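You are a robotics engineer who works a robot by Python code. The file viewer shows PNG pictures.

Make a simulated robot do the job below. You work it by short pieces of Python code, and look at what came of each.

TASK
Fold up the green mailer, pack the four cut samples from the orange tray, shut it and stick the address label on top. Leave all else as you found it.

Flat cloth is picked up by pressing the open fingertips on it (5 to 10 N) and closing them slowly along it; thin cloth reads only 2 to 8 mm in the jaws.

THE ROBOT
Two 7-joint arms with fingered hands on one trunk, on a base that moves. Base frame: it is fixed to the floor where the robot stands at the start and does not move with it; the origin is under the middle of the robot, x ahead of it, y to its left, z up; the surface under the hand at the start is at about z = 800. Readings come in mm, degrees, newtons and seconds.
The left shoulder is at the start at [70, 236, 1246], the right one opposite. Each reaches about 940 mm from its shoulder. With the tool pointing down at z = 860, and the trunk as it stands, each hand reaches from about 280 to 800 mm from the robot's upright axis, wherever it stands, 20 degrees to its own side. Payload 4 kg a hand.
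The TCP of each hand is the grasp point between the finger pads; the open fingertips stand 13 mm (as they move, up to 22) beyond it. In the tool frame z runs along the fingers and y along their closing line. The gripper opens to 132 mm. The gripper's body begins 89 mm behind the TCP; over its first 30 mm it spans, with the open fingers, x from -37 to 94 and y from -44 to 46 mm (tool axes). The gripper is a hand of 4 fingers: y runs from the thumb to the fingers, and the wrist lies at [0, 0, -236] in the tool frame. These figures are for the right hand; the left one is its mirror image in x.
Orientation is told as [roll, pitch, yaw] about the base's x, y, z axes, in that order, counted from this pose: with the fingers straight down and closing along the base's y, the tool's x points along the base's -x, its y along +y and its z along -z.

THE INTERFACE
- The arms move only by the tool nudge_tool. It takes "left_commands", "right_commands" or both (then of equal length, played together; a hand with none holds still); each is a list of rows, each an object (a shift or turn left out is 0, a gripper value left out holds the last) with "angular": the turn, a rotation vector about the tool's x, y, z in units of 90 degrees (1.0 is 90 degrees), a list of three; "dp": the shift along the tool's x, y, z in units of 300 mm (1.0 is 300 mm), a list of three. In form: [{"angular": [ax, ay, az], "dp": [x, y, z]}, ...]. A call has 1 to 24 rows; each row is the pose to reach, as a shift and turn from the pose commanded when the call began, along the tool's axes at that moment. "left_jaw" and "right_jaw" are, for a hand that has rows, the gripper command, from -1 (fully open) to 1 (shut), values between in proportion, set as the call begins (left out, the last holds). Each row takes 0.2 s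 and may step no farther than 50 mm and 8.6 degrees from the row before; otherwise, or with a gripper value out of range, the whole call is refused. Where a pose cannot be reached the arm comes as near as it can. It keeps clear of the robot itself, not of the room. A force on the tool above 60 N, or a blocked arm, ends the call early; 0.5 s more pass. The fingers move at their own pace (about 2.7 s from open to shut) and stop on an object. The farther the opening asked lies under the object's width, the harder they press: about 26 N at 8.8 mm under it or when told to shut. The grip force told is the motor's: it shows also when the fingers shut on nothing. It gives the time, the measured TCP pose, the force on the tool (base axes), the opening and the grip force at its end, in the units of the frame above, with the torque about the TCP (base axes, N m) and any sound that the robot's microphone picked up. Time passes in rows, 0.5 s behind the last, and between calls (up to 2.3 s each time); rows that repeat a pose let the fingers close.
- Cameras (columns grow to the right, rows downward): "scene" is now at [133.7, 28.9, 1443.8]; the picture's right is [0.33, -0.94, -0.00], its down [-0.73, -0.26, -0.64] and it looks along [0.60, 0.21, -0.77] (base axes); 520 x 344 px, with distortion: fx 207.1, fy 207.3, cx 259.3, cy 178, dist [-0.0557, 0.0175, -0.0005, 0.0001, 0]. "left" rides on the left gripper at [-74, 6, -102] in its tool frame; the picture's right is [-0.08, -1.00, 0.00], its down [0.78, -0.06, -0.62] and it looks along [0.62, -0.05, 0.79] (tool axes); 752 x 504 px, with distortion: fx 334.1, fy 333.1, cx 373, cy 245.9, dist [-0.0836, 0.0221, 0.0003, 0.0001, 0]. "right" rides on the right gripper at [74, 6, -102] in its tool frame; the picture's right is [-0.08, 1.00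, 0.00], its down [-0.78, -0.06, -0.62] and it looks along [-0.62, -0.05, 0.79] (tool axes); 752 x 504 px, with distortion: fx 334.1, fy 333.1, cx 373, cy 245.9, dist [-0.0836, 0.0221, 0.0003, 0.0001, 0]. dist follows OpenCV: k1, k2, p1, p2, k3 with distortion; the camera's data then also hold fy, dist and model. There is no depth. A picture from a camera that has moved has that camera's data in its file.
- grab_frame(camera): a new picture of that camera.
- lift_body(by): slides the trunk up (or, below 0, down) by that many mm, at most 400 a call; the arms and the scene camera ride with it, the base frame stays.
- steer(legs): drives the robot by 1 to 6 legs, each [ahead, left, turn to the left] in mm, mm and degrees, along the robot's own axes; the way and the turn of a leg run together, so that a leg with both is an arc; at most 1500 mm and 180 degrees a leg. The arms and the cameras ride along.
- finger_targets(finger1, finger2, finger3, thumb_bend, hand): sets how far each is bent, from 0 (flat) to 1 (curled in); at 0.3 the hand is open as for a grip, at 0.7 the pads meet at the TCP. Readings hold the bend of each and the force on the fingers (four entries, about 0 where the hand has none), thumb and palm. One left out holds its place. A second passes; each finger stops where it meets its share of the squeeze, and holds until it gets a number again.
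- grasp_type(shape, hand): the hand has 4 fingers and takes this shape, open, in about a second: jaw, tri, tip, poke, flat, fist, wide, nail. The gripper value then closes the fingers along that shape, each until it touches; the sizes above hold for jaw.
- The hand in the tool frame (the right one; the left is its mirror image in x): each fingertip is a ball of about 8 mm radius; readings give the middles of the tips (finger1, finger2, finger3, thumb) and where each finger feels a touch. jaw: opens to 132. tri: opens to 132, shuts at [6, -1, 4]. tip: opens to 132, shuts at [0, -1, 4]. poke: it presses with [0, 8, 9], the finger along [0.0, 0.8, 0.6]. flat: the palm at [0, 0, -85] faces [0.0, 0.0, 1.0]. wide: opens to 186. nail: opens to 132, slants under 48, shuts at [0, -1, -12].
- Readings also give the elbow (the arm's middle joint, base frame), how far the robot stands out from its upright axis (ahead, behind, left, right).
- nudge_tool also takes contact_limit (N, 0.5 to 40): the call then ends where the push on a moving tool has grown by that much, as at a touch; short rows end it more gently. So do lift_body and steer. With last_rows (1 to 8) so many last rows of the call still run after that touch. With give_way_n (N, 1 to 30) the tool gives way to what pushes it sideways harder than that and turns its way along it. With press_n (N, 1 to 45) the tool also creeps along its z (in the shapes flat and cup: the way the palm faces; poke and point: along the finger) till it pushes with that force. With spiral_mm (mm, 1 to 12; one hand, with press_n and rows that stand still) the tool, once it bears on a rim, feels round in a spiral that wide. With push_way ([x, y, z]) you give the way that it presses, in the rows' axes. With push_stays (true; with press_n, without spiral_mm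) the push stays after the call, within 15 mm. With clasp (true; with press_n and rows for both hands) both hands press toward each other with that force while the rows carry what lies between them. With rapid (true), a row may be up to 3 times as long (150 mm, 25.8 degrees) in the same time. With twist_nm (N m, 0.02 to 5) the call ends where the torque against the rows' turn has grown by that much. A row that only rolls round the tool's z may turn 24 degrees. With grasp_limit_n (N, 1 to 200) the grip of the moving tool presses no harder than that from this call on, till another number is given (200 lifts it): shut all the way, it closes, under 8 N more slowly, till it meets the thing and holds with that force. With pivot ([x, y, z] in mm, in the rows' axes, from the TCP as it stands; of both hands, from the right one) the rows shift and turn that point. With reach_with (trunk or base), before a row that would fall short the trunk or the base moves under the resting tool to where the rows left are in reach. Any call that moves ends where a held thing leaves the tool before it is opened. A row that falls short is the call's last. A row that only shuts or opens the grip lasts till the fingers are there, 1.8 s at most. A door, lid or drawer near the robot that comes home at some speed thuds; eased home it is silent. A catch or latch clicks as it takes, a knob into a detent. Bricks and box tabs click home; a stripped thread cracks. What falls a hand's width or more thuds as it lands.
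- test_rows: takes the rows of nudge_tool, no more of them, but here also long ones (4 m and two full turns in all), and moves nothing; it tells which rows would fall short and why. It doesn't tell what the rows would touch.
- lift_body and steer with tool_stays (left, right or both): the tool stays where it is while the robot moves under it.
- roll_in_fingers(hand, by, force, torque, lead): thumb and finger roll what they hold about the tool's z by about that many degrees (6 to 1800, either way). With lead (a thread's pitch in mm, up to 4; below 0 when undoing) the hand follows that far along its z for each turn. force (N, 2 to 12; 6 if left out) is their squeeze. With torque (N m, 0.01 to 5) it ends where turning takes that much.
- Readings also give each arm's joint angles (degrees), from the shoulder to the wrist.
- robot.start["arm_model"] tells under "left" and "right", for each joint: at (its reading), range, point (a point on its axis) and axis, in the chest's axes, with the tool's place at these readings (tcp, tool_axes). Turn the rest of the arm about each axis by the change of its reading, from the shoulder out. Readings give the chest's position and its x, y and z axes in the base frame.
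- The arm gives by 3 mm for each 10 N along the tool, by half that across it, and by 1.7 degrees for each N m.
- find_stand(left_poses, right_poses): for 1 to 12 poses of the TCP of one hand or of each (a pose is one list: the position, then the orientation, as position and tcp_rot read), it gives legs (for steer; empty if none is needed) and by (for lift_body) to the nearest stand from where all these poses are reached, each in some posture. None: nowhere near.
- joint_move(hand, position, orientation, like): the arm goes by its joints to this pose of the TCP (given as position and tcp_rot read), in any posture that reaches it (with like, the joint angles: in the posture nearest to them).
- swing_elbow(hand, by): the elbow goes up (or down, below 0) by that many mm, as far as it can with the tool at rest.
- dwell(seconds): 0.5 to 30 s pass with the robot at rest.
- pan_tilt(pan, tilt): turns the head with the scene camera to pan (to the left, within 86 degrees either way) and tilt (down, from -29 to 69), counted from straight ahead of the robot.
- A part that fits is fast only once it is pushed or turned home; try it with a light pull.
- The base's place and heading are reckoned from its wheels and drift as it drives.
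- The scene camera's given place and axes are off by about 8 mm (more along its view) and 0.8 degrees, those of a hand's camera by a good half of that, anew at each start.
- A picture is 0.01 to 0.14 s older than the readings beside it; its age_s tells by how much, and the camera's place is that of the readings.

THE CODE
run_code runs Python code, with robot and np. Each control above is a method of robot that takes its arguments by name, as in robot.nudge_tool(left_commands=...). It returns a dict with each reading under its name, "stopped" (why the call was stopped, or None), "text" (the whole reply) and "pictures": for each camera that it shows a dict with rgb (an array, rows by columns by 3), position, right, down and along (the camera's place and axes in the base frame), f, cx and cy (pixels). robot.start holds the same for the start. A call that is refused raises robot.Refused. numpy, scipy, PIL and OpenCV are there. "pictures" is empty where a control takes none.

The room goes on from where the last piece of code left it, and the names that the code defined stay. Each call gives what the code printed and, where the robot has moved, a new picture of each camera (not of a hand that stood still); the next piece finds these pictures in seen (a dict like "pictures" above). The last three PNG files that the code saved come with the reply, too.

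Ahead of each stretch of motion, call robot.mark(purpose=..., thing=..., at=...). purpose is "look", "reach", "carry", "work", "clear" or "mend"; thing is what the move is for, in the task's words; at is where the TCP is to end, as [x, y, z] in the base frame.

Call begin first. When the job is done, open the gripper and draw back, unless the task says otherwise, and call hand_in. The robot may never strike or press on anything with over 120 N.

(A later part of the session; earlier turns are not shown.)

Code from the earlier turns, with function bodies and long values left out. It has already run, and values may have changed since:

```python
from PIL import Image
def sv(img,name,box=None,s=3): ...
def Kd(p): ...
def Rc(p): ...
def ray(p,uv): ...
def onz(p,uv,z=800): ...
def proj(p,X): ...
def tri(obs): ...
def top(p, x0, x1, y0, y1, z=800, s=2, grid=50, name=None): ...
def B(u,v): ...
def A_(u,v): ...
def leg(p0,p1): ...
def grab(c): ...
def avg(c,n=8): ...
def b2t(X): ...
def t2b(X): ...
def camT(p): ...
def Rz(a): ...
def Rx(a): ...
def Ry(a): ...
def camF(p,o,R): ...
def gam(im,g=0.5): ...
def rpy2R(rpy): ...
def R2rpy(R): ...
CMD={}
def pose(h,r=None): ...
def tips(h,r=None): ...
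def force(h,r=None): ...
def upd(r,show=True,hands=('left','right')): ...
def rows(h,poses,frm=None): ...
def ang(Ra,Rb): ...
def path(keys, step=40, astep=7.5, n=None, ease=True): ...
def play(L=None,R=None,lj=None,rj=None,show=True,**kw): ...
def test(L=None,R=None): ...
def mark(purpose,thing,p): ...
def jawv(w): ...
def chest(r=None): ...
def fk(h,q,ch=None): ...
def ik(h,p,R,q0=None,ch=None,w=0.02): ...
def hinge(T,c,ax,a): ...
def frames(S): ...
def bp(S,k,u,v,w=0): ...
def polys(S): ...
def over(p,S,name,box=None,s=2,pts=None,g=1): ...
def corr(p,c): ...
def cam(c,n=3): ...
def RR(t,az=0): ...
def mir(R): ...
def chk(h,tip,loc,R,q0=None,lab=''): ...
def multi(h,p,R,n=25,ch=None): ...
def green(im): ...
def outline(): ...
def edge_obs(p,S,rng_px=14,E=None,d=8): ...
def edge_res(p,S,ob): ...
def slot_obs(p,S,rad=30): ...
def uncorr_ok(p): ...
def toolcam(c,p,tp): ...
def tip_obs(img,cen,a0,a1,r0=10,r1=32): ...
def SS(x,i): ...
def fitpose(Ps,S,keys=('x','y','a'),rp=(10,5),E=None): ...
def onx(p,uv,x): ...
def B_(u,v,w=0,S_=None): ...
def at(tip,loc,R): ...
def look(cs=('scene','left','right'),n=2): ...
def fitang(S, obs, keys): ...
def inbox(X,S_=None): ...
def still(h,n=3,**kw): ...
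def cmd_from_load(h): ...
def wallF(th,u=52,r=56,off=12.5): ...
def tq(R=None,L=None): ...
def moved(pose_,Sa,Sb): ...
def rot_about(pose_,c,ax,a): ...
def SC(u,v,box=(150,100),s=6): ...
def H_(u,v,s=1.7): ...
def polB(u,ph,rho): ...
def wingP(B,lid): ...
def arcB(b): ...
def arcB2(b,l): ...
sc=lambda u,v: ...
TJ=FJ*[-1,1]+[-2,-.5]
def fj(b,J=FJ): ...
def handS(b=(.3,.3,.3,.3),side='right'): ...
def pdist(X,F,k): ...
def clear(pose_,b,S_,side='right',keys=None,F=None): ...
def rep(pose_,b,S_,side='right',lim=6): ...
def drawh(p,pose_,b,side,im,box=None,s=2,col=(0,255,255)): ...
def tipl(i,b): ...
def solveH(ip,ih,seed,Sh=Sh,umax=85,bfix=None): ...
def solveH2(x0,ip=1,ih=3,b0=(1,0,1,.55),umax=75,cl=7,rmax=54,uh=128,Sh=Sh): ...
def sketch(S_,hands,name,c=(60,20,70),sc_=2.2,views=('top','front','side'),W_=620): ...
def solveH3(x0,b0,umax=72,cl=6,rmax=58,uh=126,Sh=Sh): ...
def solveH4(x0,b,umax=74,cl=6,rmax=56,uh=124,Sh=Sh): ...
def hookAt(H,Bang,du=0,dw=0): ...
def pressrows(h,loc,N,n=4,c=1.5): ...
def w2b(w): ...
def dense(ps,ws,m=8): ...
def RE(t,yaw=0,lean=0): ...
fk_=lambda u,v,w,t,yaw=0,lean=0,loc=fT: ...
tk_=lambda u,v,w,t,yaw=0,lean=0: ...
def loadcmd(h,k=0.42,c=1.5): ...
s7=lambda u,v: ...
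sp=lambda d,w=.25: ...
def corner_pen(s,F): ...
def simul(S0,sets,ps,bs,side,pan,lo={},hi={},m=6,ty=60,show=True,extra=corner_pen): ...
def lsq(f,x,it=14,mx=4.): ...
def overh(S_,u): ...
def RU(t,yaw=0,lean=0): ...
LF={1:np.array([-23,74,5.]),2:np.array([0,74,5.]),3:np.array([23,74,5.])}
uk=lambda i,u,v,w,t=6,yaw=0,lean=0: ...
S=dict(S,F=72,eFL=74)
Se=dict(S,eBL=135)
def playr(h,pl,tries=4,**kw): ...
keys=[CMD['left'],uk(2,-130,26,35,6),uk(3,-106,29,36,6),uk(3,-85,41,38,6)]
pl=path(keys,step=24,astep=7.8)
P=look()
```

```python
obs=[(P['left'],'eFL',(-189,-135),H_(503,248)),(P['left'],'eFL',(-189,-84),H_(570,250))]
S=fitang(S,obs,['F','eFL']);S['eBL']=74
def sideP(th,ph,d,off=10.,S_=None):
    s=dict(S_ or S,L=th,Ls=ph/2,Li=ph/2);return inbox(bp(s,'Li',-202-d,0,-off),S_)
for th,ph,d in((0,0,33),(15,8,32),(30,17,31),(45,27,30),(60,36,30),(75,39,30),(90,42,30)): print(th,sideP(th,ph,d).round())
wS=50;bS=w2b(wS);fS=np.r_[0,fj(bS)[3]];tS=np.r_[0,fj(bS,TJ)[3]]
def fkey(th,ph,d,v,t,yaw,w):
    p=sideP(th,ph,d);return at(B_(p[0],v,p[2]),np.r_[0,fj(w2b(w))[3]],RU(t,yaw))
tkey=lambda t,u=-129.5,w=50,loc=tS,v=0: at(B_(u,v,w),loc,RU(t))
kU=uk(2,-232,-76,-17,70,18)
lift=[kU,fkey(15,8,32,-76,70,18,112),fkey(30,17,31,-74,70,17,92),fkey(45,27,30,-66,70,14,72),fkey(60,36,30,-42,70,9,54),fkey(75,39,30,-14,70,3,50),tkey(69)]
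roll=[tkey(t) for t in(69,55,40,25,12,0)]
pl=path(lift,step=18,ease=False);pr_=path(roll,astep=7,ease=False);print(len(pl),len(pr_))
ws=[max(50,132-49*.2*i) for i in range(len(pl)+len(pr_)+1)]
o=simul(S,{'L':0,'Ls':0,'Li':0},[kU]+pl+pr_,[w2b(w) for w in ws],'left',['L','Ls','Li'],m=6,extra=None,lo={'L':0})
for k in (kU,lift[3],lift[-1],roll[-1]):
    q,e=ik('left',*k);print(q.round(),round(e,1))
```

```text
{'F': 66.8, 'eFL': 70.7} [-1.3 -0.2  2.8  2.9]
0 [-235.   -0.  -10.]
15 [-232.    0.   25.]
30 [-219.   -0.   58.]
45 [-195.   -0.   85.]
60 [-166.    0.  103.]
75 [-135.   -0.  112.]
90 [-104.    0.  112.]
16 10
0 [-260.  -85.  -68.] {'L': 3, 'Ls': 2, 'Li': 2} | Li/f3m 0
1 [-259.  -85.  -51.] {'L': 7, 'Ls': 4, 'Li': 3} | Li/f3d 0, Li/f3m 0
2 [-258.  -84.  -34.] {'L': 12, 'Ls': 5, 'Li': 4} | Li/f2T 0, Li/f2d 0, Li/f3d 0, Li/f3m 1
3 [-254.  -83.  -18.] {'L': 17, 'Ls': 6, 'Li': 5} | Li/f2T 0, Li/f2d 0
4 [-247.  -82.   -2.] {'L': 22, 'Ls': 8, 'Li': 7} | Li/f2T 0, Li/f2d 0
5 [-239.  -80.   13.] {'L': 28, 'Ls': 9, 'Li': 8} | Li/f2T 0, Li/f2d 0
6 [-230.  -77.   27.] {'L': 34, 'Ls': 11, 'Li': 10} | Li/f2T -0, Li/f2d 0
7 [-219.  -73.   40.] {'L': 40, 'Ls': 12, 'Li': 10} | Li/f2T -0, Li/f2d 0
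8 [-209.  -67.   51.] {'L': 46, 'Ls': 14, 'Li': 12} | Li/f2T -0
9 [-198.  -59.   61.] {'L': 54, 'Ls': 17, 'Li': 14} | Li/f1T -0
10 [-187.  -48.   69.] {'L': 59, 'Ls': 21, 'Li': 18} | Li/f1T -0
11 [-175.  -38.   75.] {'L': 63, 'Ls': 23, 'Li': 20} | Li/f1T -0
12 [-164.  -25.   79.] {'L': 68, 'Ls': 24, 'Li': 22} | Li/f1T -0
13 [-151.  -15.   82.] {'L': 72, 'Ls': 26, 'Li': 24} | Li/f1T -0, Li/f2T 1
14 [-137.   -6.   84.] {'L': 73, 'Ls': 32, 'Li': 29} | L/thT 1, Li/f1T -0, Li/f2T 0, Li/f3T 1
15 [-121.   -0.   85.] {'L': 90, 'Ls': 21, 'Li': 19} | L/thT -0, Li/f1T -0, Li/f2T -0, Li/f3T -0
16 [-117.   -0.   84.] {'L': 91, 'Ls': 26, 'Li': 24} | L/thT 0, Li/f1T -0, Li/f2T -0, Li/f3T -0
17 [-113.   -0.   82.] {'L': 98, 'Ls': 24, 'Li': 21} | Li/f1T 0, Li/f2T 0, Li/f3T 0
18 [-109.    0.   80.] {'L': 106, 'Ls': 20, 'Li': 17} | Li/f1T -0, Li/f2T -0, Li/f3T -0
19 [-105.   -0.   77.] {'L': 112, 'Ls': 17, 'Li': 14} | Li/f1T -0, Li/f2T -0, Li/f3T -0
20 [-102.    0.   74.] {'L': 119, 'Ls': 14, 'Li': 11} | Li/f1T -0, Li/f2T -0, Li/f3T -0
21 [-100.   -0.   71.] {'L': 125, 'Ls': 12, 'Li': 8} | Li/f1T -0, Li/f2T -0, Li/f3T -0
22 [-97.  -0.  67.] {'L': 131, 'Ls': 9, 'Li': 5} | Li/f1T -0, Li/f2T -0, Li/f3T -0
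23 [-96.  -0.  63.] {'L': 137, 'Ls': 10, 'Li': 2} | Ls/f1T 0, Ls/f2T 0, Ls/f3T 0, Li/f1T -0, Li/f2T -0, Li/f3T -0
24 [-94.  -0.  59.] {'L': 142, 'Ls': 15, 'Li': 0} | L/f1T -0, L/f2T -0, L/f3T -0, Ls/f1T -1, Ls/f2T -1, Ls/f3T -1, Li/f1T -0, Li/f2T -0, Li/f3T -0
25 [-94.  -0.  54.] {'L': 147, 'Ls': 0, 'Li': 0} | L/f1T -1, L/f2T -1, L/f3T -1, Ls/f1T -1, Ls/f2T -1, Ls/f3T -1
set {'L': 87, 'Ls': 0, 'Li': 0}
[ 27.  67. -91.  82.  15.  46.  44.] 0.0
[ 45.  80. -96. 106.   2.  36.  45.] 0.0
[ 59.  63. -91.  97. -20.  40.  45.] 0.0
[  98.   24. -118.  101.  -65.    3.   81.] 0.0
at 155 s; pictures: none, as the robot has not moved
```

```python
wS=72;bS=w2b(wS);fS=np.r_[0,fj(bS)[3]];tS=np.r_[0,fj(bS,TJ)[3]];print(fS,tS)
fkey=lambda u,v,w,t,yaw,o: at(B_(u,v,w),np.r_[0,fj(w2b(o))[3]],RU(t,yaw))
def tkey(t,w,o,u=-129.5,v=0): return at(B_(u,v,w),np.r_[0,fj(w2b(o),TJ)[3]],RU(t))
kU=uk(2,-234,-76,-17,70,18)
lift=[kU,fkey(-232,-76,25,70,18,110),fkey(-220,-76,62,70,17,90),fkey(-195,-68,99,70,14,72),fkey(-160,-40,123,70,8,72),fkey(-120,-10,136,67,2,72),tkey(55,63,72)]
A=[lift[-1],tkey(45,50,72),tkey(42,33,72)]
Bk=[A[-1],tkey(30,38,58),tkey(18,42,45)]
Ck=[Bk[-1],tkey(8,45,28),tkey(0,47,12)]
pl=path(lift,step=20,ease=False);pA=path(A,step=12,astep=5,ease=False);pB=path(Bk,n=4);pC=path(Ck,n=4);print(len(pl),len(pA))
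ws=[max(72,132-49*.2*i) for i in range(len(pl)+len(pA)+1)]+[65,58,51,45,37,28,20,12]
o=simul(S,{'L':0,'Ls':0,'Li':0},[kU]+pl+pA+pB+pC,[w2b(w) for w in ws],'left',['L','Ls','Li'],m=6,extra=None,lo={'L':0})
```

```text
[ 0.  44.3  5. ] [  0.  -46.3   4.5]
15 4
0 [-261.  -85.  -65.] {'L': 4, 'Ls': 2, 'Li': 2} | Li/f3d 1, Li/f3m 0
1 [-259.  -84.  -45.] {'L': 9, 'Ls': 4, 'Li': 3} | Li/f2T 0, Li/f2d 0, Li/f3d 0, Li/f3m 1
2 [-256.  -84.  -26.] {'L': 15, 'Ls': 5, 'Li': 5} | Li/f2T 0, Li/f2d 0
3 [-250.  -83.   -7.] {'L': 21, 'Ls': 7, 'Li': 7} | Li/f2T 0, Li/f2d 1
4 [-243.  -83.   11.] {'L': 27, 'Ls': 10, 'Li': 9} | Li/f2T -0
5 [-234.  -81.   29.] {'L': 33, 'Ls': 12, 'Li': 11} | Li/f2T -0
6 [-224.  -77.   47.] {'L': 39, 'Ls': 16, 'Li': 15} | Li/f2T -0
7 [-213.  -72.   61.] {'L': 44, 'Ls': 20, 'Li': 18} | Li/f2T -0
8 [-200.  -62.   71.] {'L': 47, 'Ls': 24, 'Li': 22} | Li/f1T 0, Li/f2T -0
9 [-187.  -49.   80.] {'L': 50, 'Ls': 29, 'Li': 28} | Li/f1T -0
10 [-173.  -36.   86.] {'L': 49, 'Ls': 35, 'Li': 34} | Li/f1T -0
11 [-159.  -23.   92.] {'L': 51, 'Ls': 37, 'Li': 36} | L/thT 0, Li/f1T -0
12 [-144.  -12.   97.] {'L': 63, 'Ls': 32, 'Li': 31} | L/thT -0, Li/f1T -0, Li/f2T 0
13 [-126.   -5.  101.] {'L': 76, 'Ls': 28, 'Li': 28} | L/thT -0, Li/f1T -0, Li/f2T 0, Li/f3T 0
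14 [-107.   -0.  103.] {'L': 90, 'Ls': 23, 'Li': 22} | L/thT -0, Li/f1T 0, Li/f2T 0, Li/f3T 0
15 [-103.   -0.   96.] {'L': 91, 'Ls': 27, 'Li': 26} | L/thT -0, Li/f1T 0, Li/f2T 0, Li/f3T 0
16 [-100.   -0.   88.] {'L': 90, 'Ls': 33, 'Li': 32} | L/thT -0, Li/f1T -0, Li/f2T -0, Li/f3T -0
17 [-99.  -0.  79.] {'L': 90, 'Ls': 38, 'Li': 37} | L/thT -0, Li/f1T -0, Li/f2T -0, Li/f3T -0
18 [-98.  -0.  67.] {'L': 90, 'Ls': 45, 'Li': 44} | L/thT -0, Li/f1T -0, Li/f2T -0, Li/f3T -0
19 [-98.  -0.  65.] {'L': 90, 'Ls': 49, 'Li': 48} | L/thT -0, Li/f1T -0, Li/f2T -0, Li/f3T -0
20 [-97.  -0.  62.] {'L': 89, 'Ls': 54, 'Li': 53} | L/thT -0, Li/f1T -0, Li/f2T -0, Li/f3T -0
21 [-98.  -0.  59.] {'L': 89, 'Ls': 58, 'Li': 58} | L/thT -0, Li/f1T -0, Li/f2T -0, Li/f3T -0
22 [-99.   0.  57.] {'L': 89, 'Ls': 62, 'Li': 61} | L/thT -1, Li/f1T -0, Li/f2T -0, Li/f3T -0
23 [-101.   -0.   55.] {'L': 90, 'Ls': 67, 'Li': 65} | L/thT -1, Li/f1T -0, Li/f2T -0, Li/f3T -0
24 [-105.   -0.   53.] {'L': 90, 'Ls': 73, 'Li': 72} | L/thT -1, Li/f1T -0, Li/f2T -0, Li/f3T -0
25 [-109.   -0.   52.] {'L': 89, 'Ls': 76, 'Li': 82} | L/thT -1, Li/f1T -0, Li/f2T -0, Li/f3T -0
26 [-113.   -0.   52.] {'L': 88, 'Ls': 74, 'Li': 97} | L/thT -1, Li/f1T -0, Li/f2T -0, Li/f3T -0
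set {'L': 31, 'Ls': 16, 'Li': 37}
at 155 s; pictures: none, as the robot has not moved
```

```python
keys=[CMD['left'],uk(2,-128,7,38,6),uk(2,-195,-28,56,15,4),uk(2,-250,-88,52,36,10),uk(2,-272,-114,10,56,15),uk(2,-264,-104,-19,67,18),kU]
pl0=path(keys,step=36,astep=7.8);print(len(pl0))
for ps in pl0: print(inbox(ps[0]+ps[1]@LF[2]).round(),inbox(ps[0]+ps[1]@[0,-76,4]).round(),rep(ps,[.3]*4,S,'left',12))
print(tq(L=pl0))
ws=[max(72,132-49*.2*i) for i in range(1,len(pl)+1)]
for ps,w_,s_ in zip(pl,ws,o): print(rep(ps,[w2b(w_)]*4,s_,'left',10).replace('Li/','_'))
```

```text
13
[-109.   13.   38.] [-259.   13.   23.] eBL/f2d 10, eBL/f2m 5, eBL/f3T 12, eBL/f3d 4, eBL/f3m -3, eBL/f3p 12
[-136.    5.   39.] [-285.    3.   22.] eBL/f2T 1, eBL/f2d 1, eBL/f2m 10, eBL/f3T -7, eBL/f3d -6, eBL/f3m 2, eFL/f1T -4, eFL/f1d -5, eFL/f1m 5
[-165.   -8.   47.] [-313.  -14.   21.] 
[-192.  -26.   55.] [-337.  -35.   19.] 
[-215.  -47.   60.] [-355.  -61.    6.] 
[-237.  -71.   58.] [-368.  -89.  -14.] 
[-251.  -89.   51.] [-370. -110.  -37.] 
[-259. -103.   39.] [-365. -125.  -65.] 
[-267. -112.   21.] [-358. -134.  -96.] 
[-273. -113.    1.] [-349. -135. -126.] Li/f3T 11
[-266. -106.  -18.] [-327. -126. -154.] 
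[-253.  -94.  -18.] [-306. -112. -157.] Li/f3T 8, Li/f3d 6
[-234.  -76.  -17.] [-284.  -92. -158.] Li/f2T 7, Li/f2d 6, Li/f2m 9, Li/f3T 6, Li/f3d 3, Li/f3m 2
every row is in reach
_f2T 3, _f2d 2, _f2m 7, _f3T 3, _f3d 1, _f3m 0
_f2T 0, _f2d 0, _f2m 6, _f3T 2, _f3d 0, _f3m 1
_f2T 0, _f2d 0, _f2m 7, _f3T 2, _f3d 2, _f3m 3
_f2T 0, _f2d 1, _f2m 9, _f3T 3, _f3d 3, _f3m 7
_f2T -0, _f2d 1, _f3T 4, _f3d 4
_f2T -0, _f2d 1, _f3T 5, _f3d 6
_f2T -0, _f2d 3, _f3T 5, _f3d 8
_f1T 8, _f2T -0, _f2d 4, _f3T 5, _f3d 9
_f1T 0, _f1d 4, _f2T -0, _f2d 5, _f3T 4, _f3d 9
_f1T -0, _f1d 5, _f2T 3, _f2d 9, _f3T 7
_f1T -0, _f1d 6, _f2T 2, _f2d 8, _f3T 5
L/thT 0, L/thd 4, Ls/thT 3, Ls/thd 5, _f1T -0, _f1d 6, _f2T 1, _f2d 7, _f3T 3, _f3d 9, _thT 9
L/thT -0, L/thd 5, Ls/thT 7, Ls/thd 8, _f1T -0, _f1d 6, _f2T 0, _f2d 7, _f3T 1, _f3d 7
L/thT -0, L/thd 5, Ls/thT 8, Ls/thd 10, _f1T -0, _f1d 6, _f2T 0, _f2d 6, _f3T 0, _f3d 7
eBL/thd 10, L/thT -0, L/thd 6, Ls/thT 8, Ls/thd 10, _f1T 0, _f1d 6, _f2T 0, _f2d 6, _f3T 0, _f3d 6
at 155 s; pictures: scene
```

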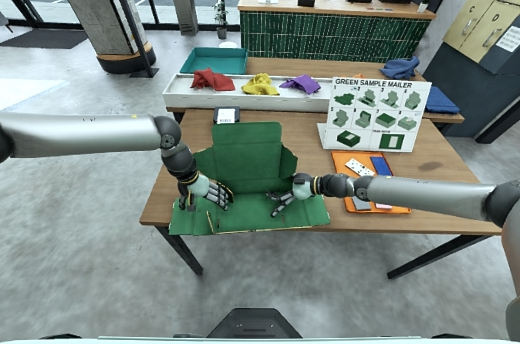

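```python
kU=uk(2,-234,-76,-19,70,18)
keys=[CMD['left'],uk(2,-125,17,38,6),uk(2,-170,13,44,9),uk(2,-218,-38,60,20,5),uk(2,-254,-92,50,38,10),uk(2,-272,-114,10,56,15),uk(2,-264,-104,-21,67,18),kU]
pl0=path(keys,step=36,astep=7.8);print(len(pl0))
print([rep(ps,[.3]*4,S,'left',6) for ps in pl0])
mark('reach','left side wall of the green mailer',kU[0])
r=playr('left',pl0);P=look();print([inbox(t).round() for t in tips('left')])
over(P['left'],S,'a.png',s=1.7,g=.7);over(P['scene'],S,'b.png',box=(120,100,350,280),s=5)
```

```text
13
['eBL/f2m 2, eBL/f3d 2, eBL/f3m -6', 'eBL/f2T -6, eBL/f2d -5, eBL/f3T -0, eBL/f3d 1, eFL/f1T 3, eFL/f1d 5', '', '', '', '', '', '', '', '', '', '', 'Li/f3d 5, Li/f3m 4']
t 158.4 stopped: None
   right_still pressing with 26
   right_touch [None, [3.4, 118.1, -18.5], None, [-4.0, -23.4, -21.9]]
   left joints allow a turn about the tool's z of [240.0, -180.0]
  left [-226.5  311.1  715.8] z [ 86.  37. -34.] y [32. 12. 94.] F [ 0.2 -0.  -0.6] M [0. 0. 2.] w 130.9 g 0.1 ff [0.1, 0.0, 0.0, 0.1, 0.1, 0.0] q [  41.   66. -114.   82.   32.   43.   53.]
  right [107.8 506.1 843.7] z [-83.  33. -45.] y [-15. -91. -39.] F [-1.6  2.3 25. ] M [-281.    8.  -20.] w 32.3 g 13.1 ff [0.0, 25.4, 0.0, 0.0, 0.5, 0.0] q [  71.   47. -112.   92.    3.   15.  -50.]
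[array([-228.,  -98.,  -21.]), array([-235.,  -76.,  -20.]), array([-242.,  -55.,  -19.]), array([-285.,  -91., -160.])]
at 158 s; pictures: scene, right, left, a.png, b.png
```

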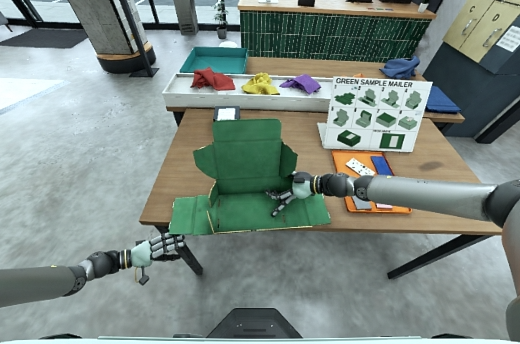

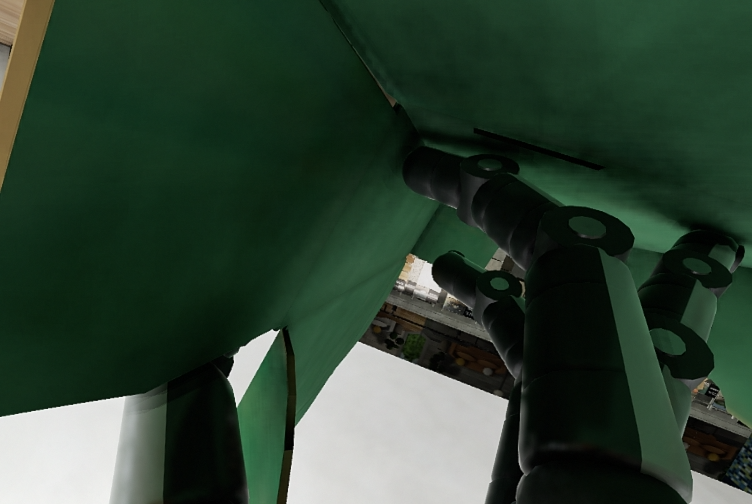

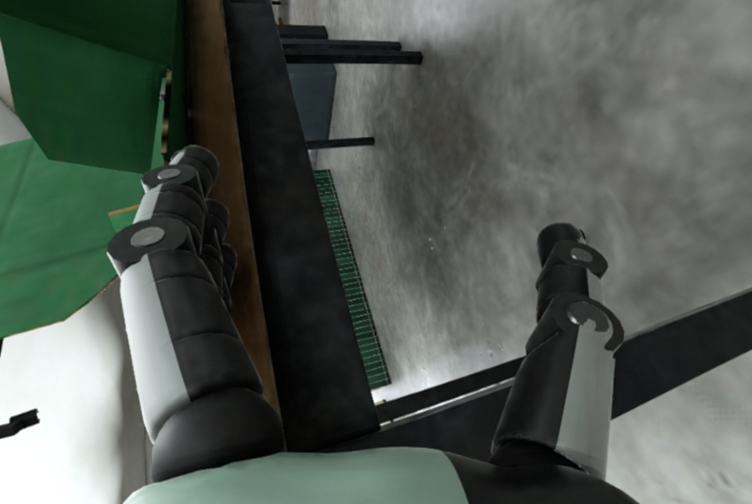

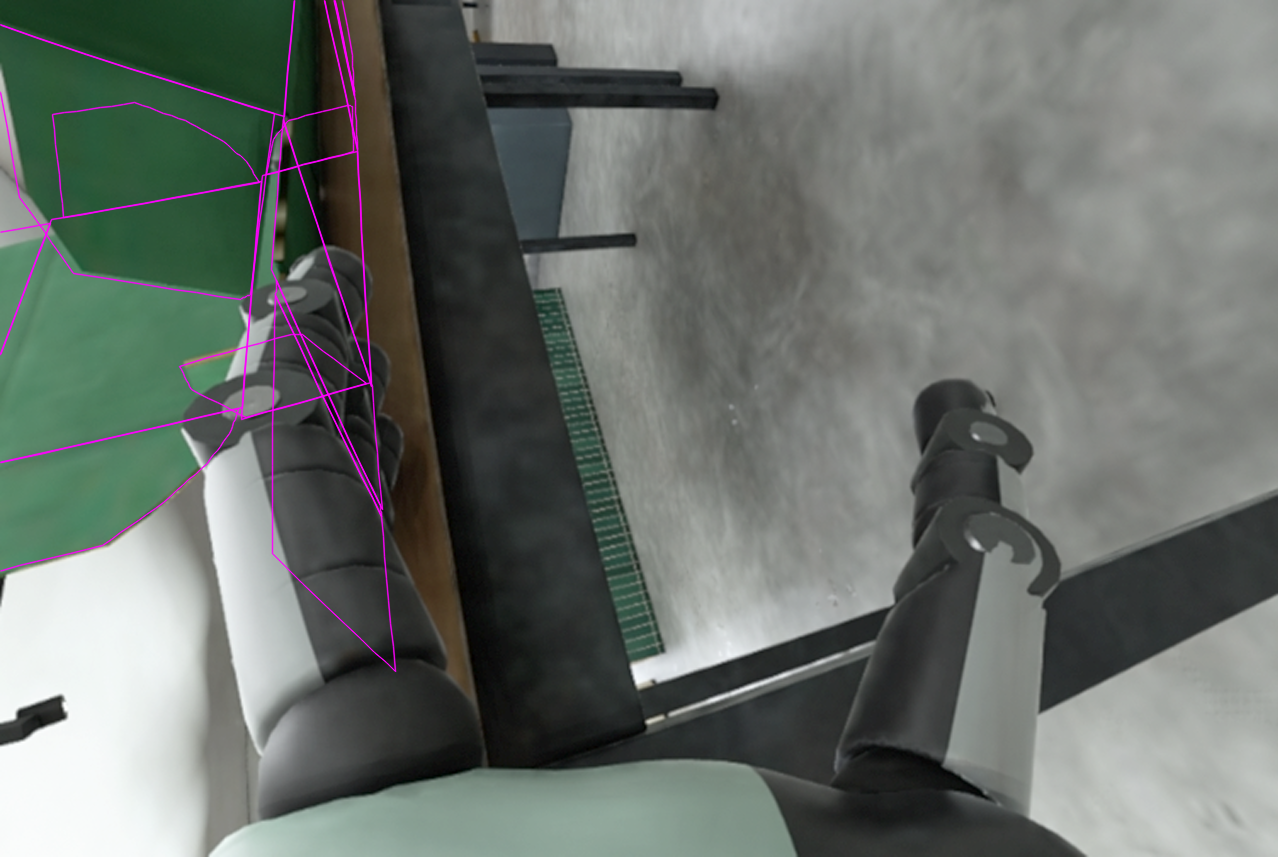

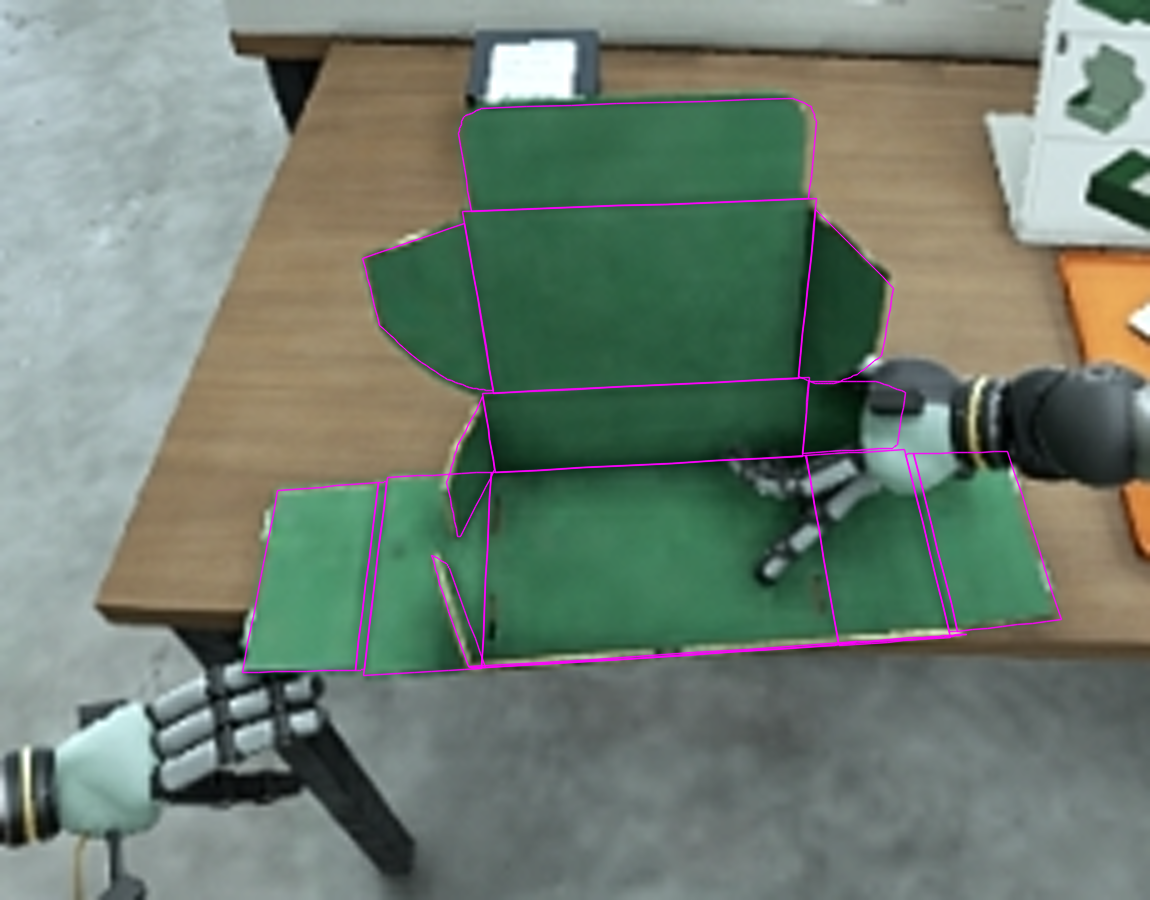

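```python
lift=[CMD['left'],fkey(-232,-72,25,70,18,110),fkey(-220,-72,62,70,17,90),fkey(-195,-66,99,70,14,72),fkey(-160,-40,123,70,8,72),fkey(-120,-10,135,67,2,72),tkey(55,61,72)]
pl=path(lift,step=20);print(len(pl))
mark('work','left side wall of the green mailer',pl[-1][0])
r=playr('left',pl,lj=jawv(72));P=look();print([inbox(t).round() for t in tips('left')])
Se=dict(S,L=90,Ls=24,Li=24,eFL=90,eBL=90)
over(P['left'],Se,'a.png',s=1.7,g=.7);over(P['scene'],Se,'b.png',box=(120,100,350,280),s=5);over(P['right'],Se,'c.png',box=(330,150,600,400),s=4,g=.7)
```

```text
15
t 161.9 stopped: None
   left_touch [[-18.2, 40.2, 14.2], [-4.6, 46.0, 13.7], None, None]
   right_still pressing with 26
   right_touch [None, [3.8, 114.8, -14.7], None, [-3.4, -14.9, -0.3]]
   left joints allow a turn about the tool's z of [230.0, -120.0]
  left [-77.6 405.6 903. ] z [ 82.   6. -57.] y [57.  4. 82.] F [-4.7 -6.3 -1.2] M [ 19. -12. -29.] w 70.3 g 0.1 ff [7.7, 2.6, 0.0, 0.1, 0.0, 0.0] q [  83.   63. -110.  108.  -24.   26.   53.]
  right [111.8 510.1 843.3] z [-83.  33. -45.] y [-15. -91. -39.] F [ 5.5  8.  27.8] M [-284.    5.   20.] w 33.6 g 16.2 ff [0.1, 28.3, 0.1, 0.0, 2.8, 0.3] q [  71.   47. -112.   92.    2.   16.  -50.]
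[array([-81., -27., 130.]), array([-78.,  -3., 133.]), array([-78.,  20., 132.]), array([-129.,   -2.,   60.])]
at 162 s; pictures: scene, right, left, a.png, b.png, c.png
```

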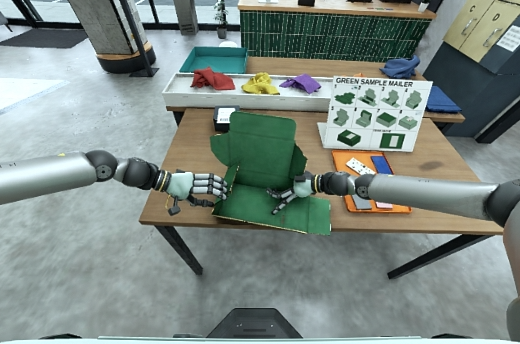

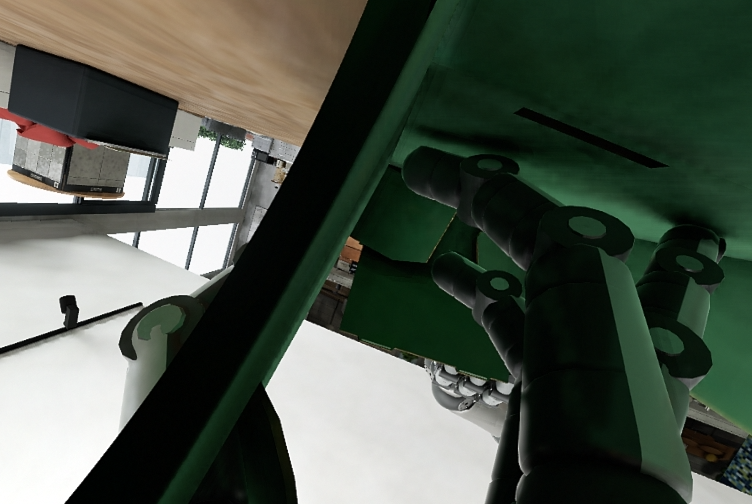

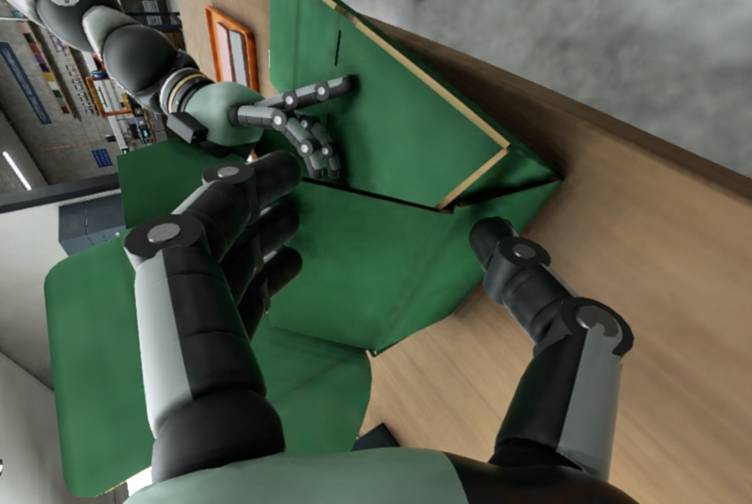

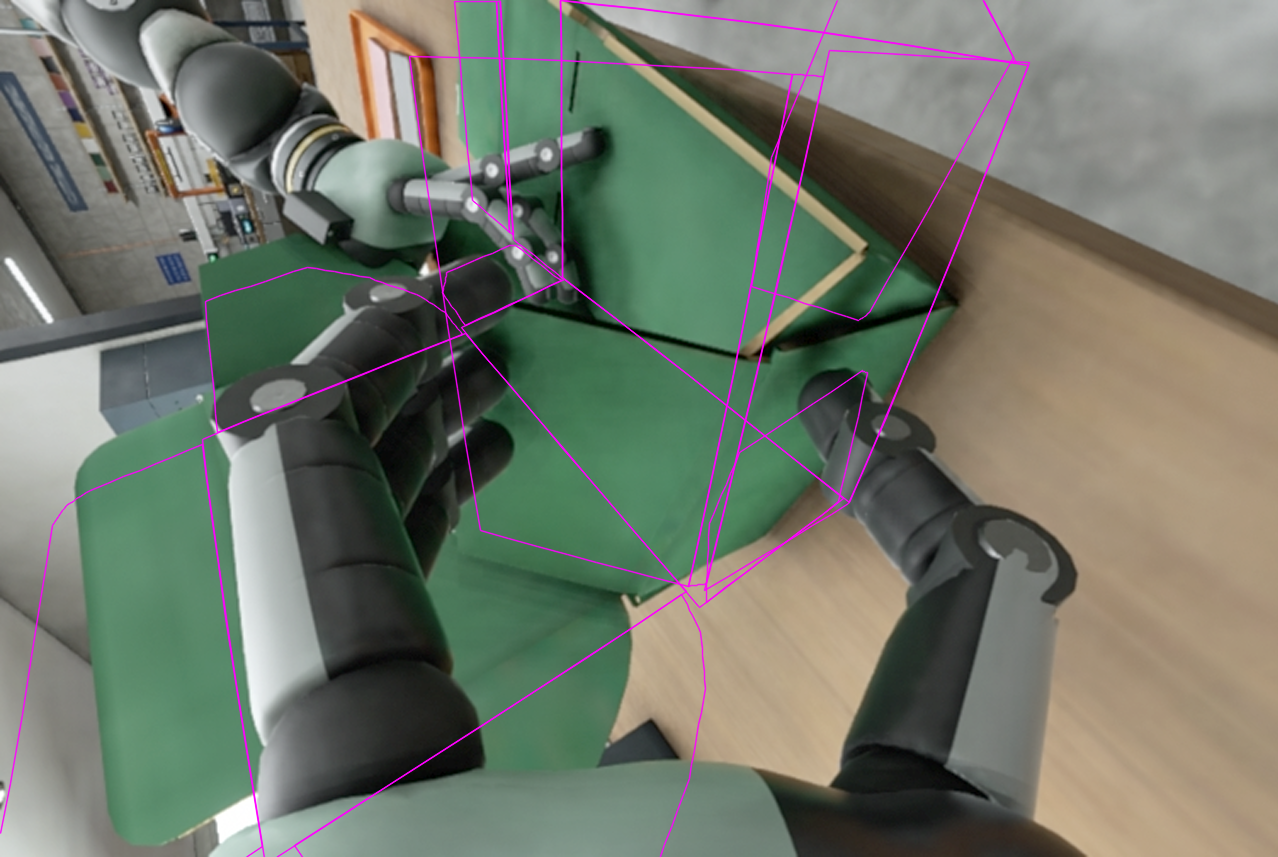

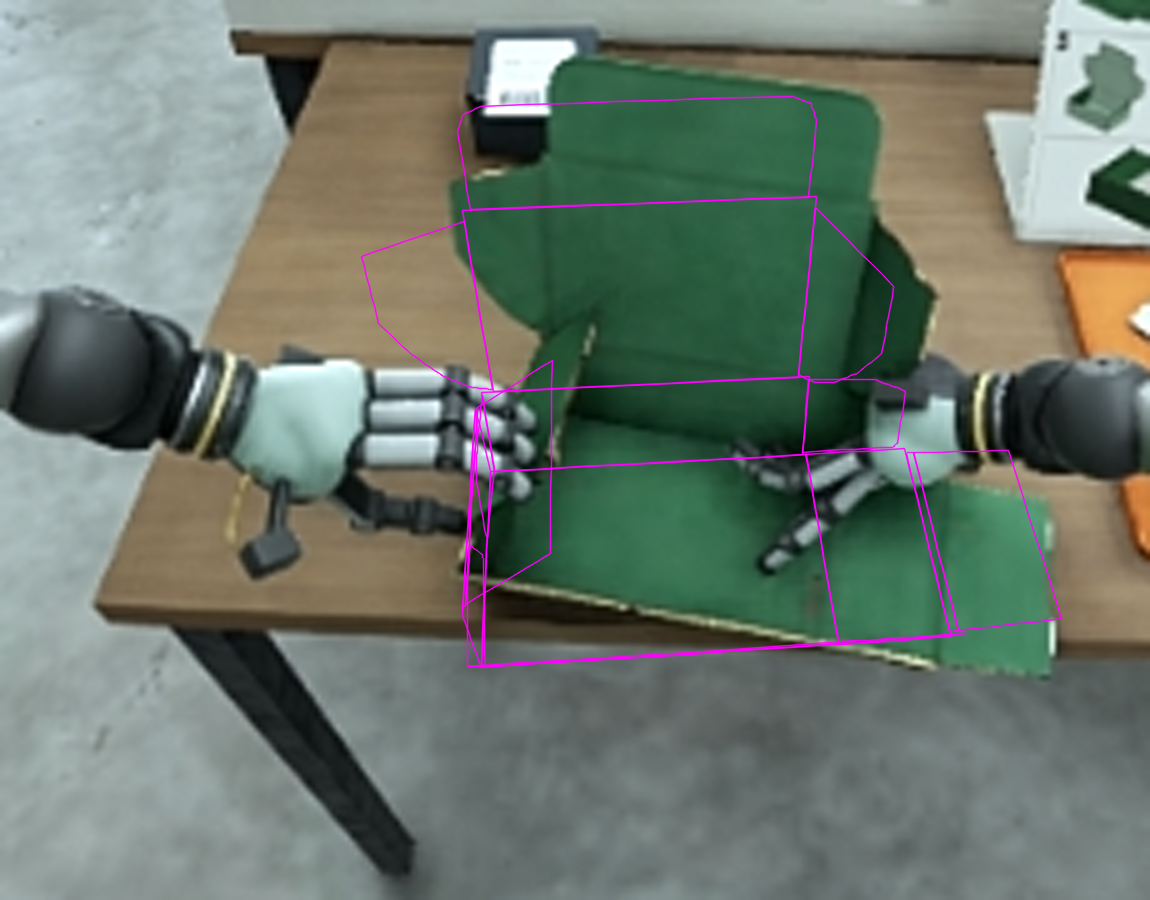

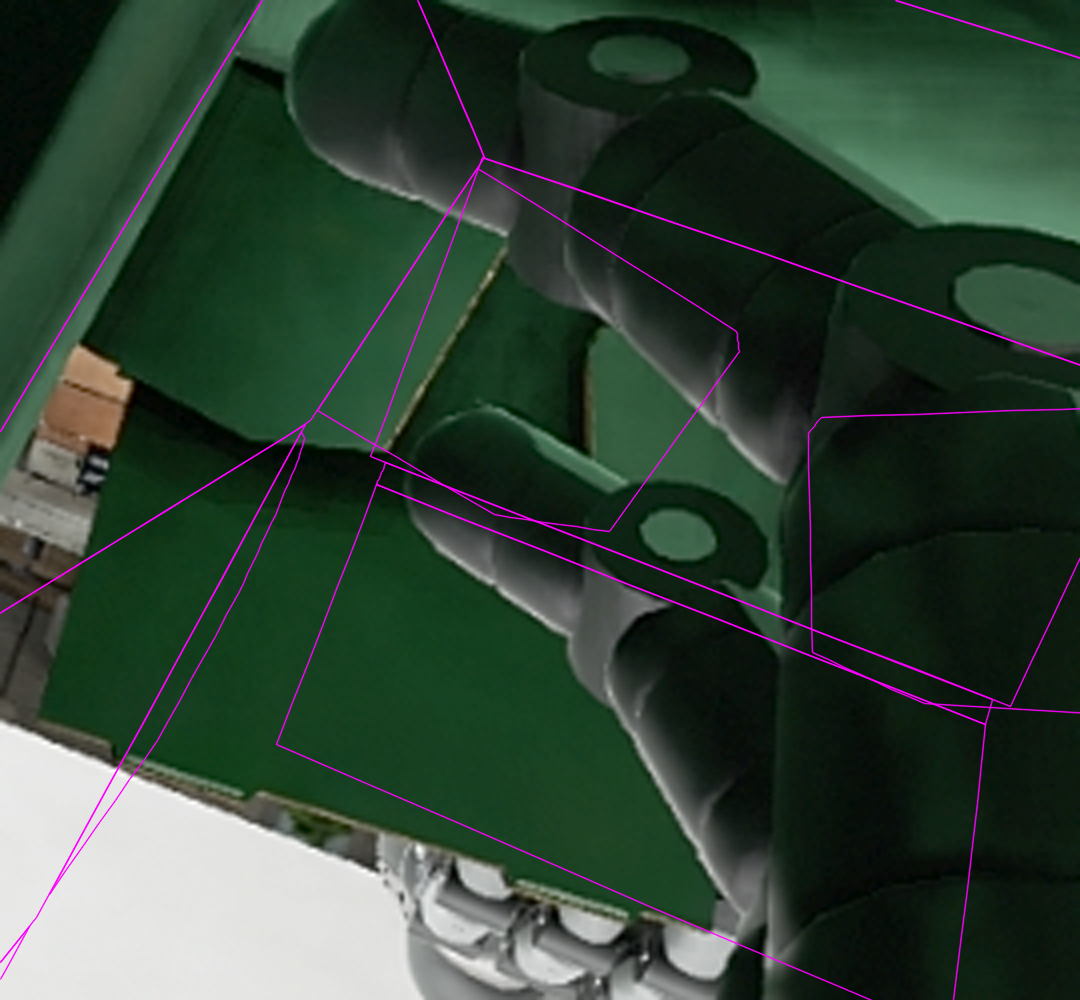

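```python
s5=lambda u,v:SC(u,v,(120,100),5)
c4=lambda u,v:SC(u,v,(330,150),4)
obs=[(P['left'],'F',(-116,-151),H_(865,250)),(P['left'],'base',(-119,-77.5),H_(955,303)),(P['left'],'L',(-196,-78),H_(775,352)),(P['left'],'Li',(-276,71),H_(457,560)),(P['left'],'B',(-116,153),H_(637,600)),
(P['scene'],'Ri',(276,-71),s5(1050,678)),(P['scene'],'Ri',(276,71),s5(1052,497)),(P['right'],'base',(113,57),np.array([517,110])),(P['right'],'base',(113,25),np.array([667,165])),
(P['right'],'Li',(-276,71),c4(40,715)),(P['right'],'L',(-196,78),c4(132,372)),(P['right'],'B',(-116,153),c4(82,345)),(P['right'],'base',(-116,77.5),c4(235,55)),(P['right'],'eBL',(-189,135),c4(385,450)),(P['right'],'eBL',(-165,147),c4(255,440)),(P['left'],'base',(113,-57),H_(578,52)),(P['left'],'base',(113,-25),H_(572,112))]
Sg=fitang(dict(Se,a=-11,x=40,y=445),obs,['x','y','a','F','B','L','Ls','Li','eBL'])
over(P['left'],Sg,'a.png',box=(200,50,620,400),s=3,g=.6);over(P['right'],Sg,'b.png',box=(330,150,600,400),s=4,g=.6)
Image.fromarray(over(P['left'],None,None,box=(380,100,600,280),s=6,g=.5)).save('c.png')
print([inbox(t,Sg).round() for t in tips('left')]);print([inbox(t,Sg).round() for t in tips('right')])
```

```text
{'x': 38.8, 'y': 446.3, 'a': -10.7, 'F': 65.8, 'B': 79.6, 'L': 91.7, 'Ls': -24.3, 'Li': 66.2, 'eBL': 91.4} [-4.8 -4.2 -2.7 -1.9 -3.6  3.6  0.2  0.  -5.3  4.4  1.   0.2 -0.2  0.8  4.   5.8 -7.7  6.9  0.4  0.3 -4.   3.8 -4.3  3.2 -0.9  1.2  0.2 -0.6  3.   0.3 -2.9 -2.5 -4.
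 -1.9]
[array([-74., -77., 130.]), array([-78., -54., 133.]), array([-84., -31., 132.]), array([-128.,  -66.,   60.])]
[array([67., 65., 11.]), array([ 75., -24.,   6.]), array([45., 40., 43.]), array([57., 96., 47.])]
at 162 s; pictures: a.png, b.png, c.png
```

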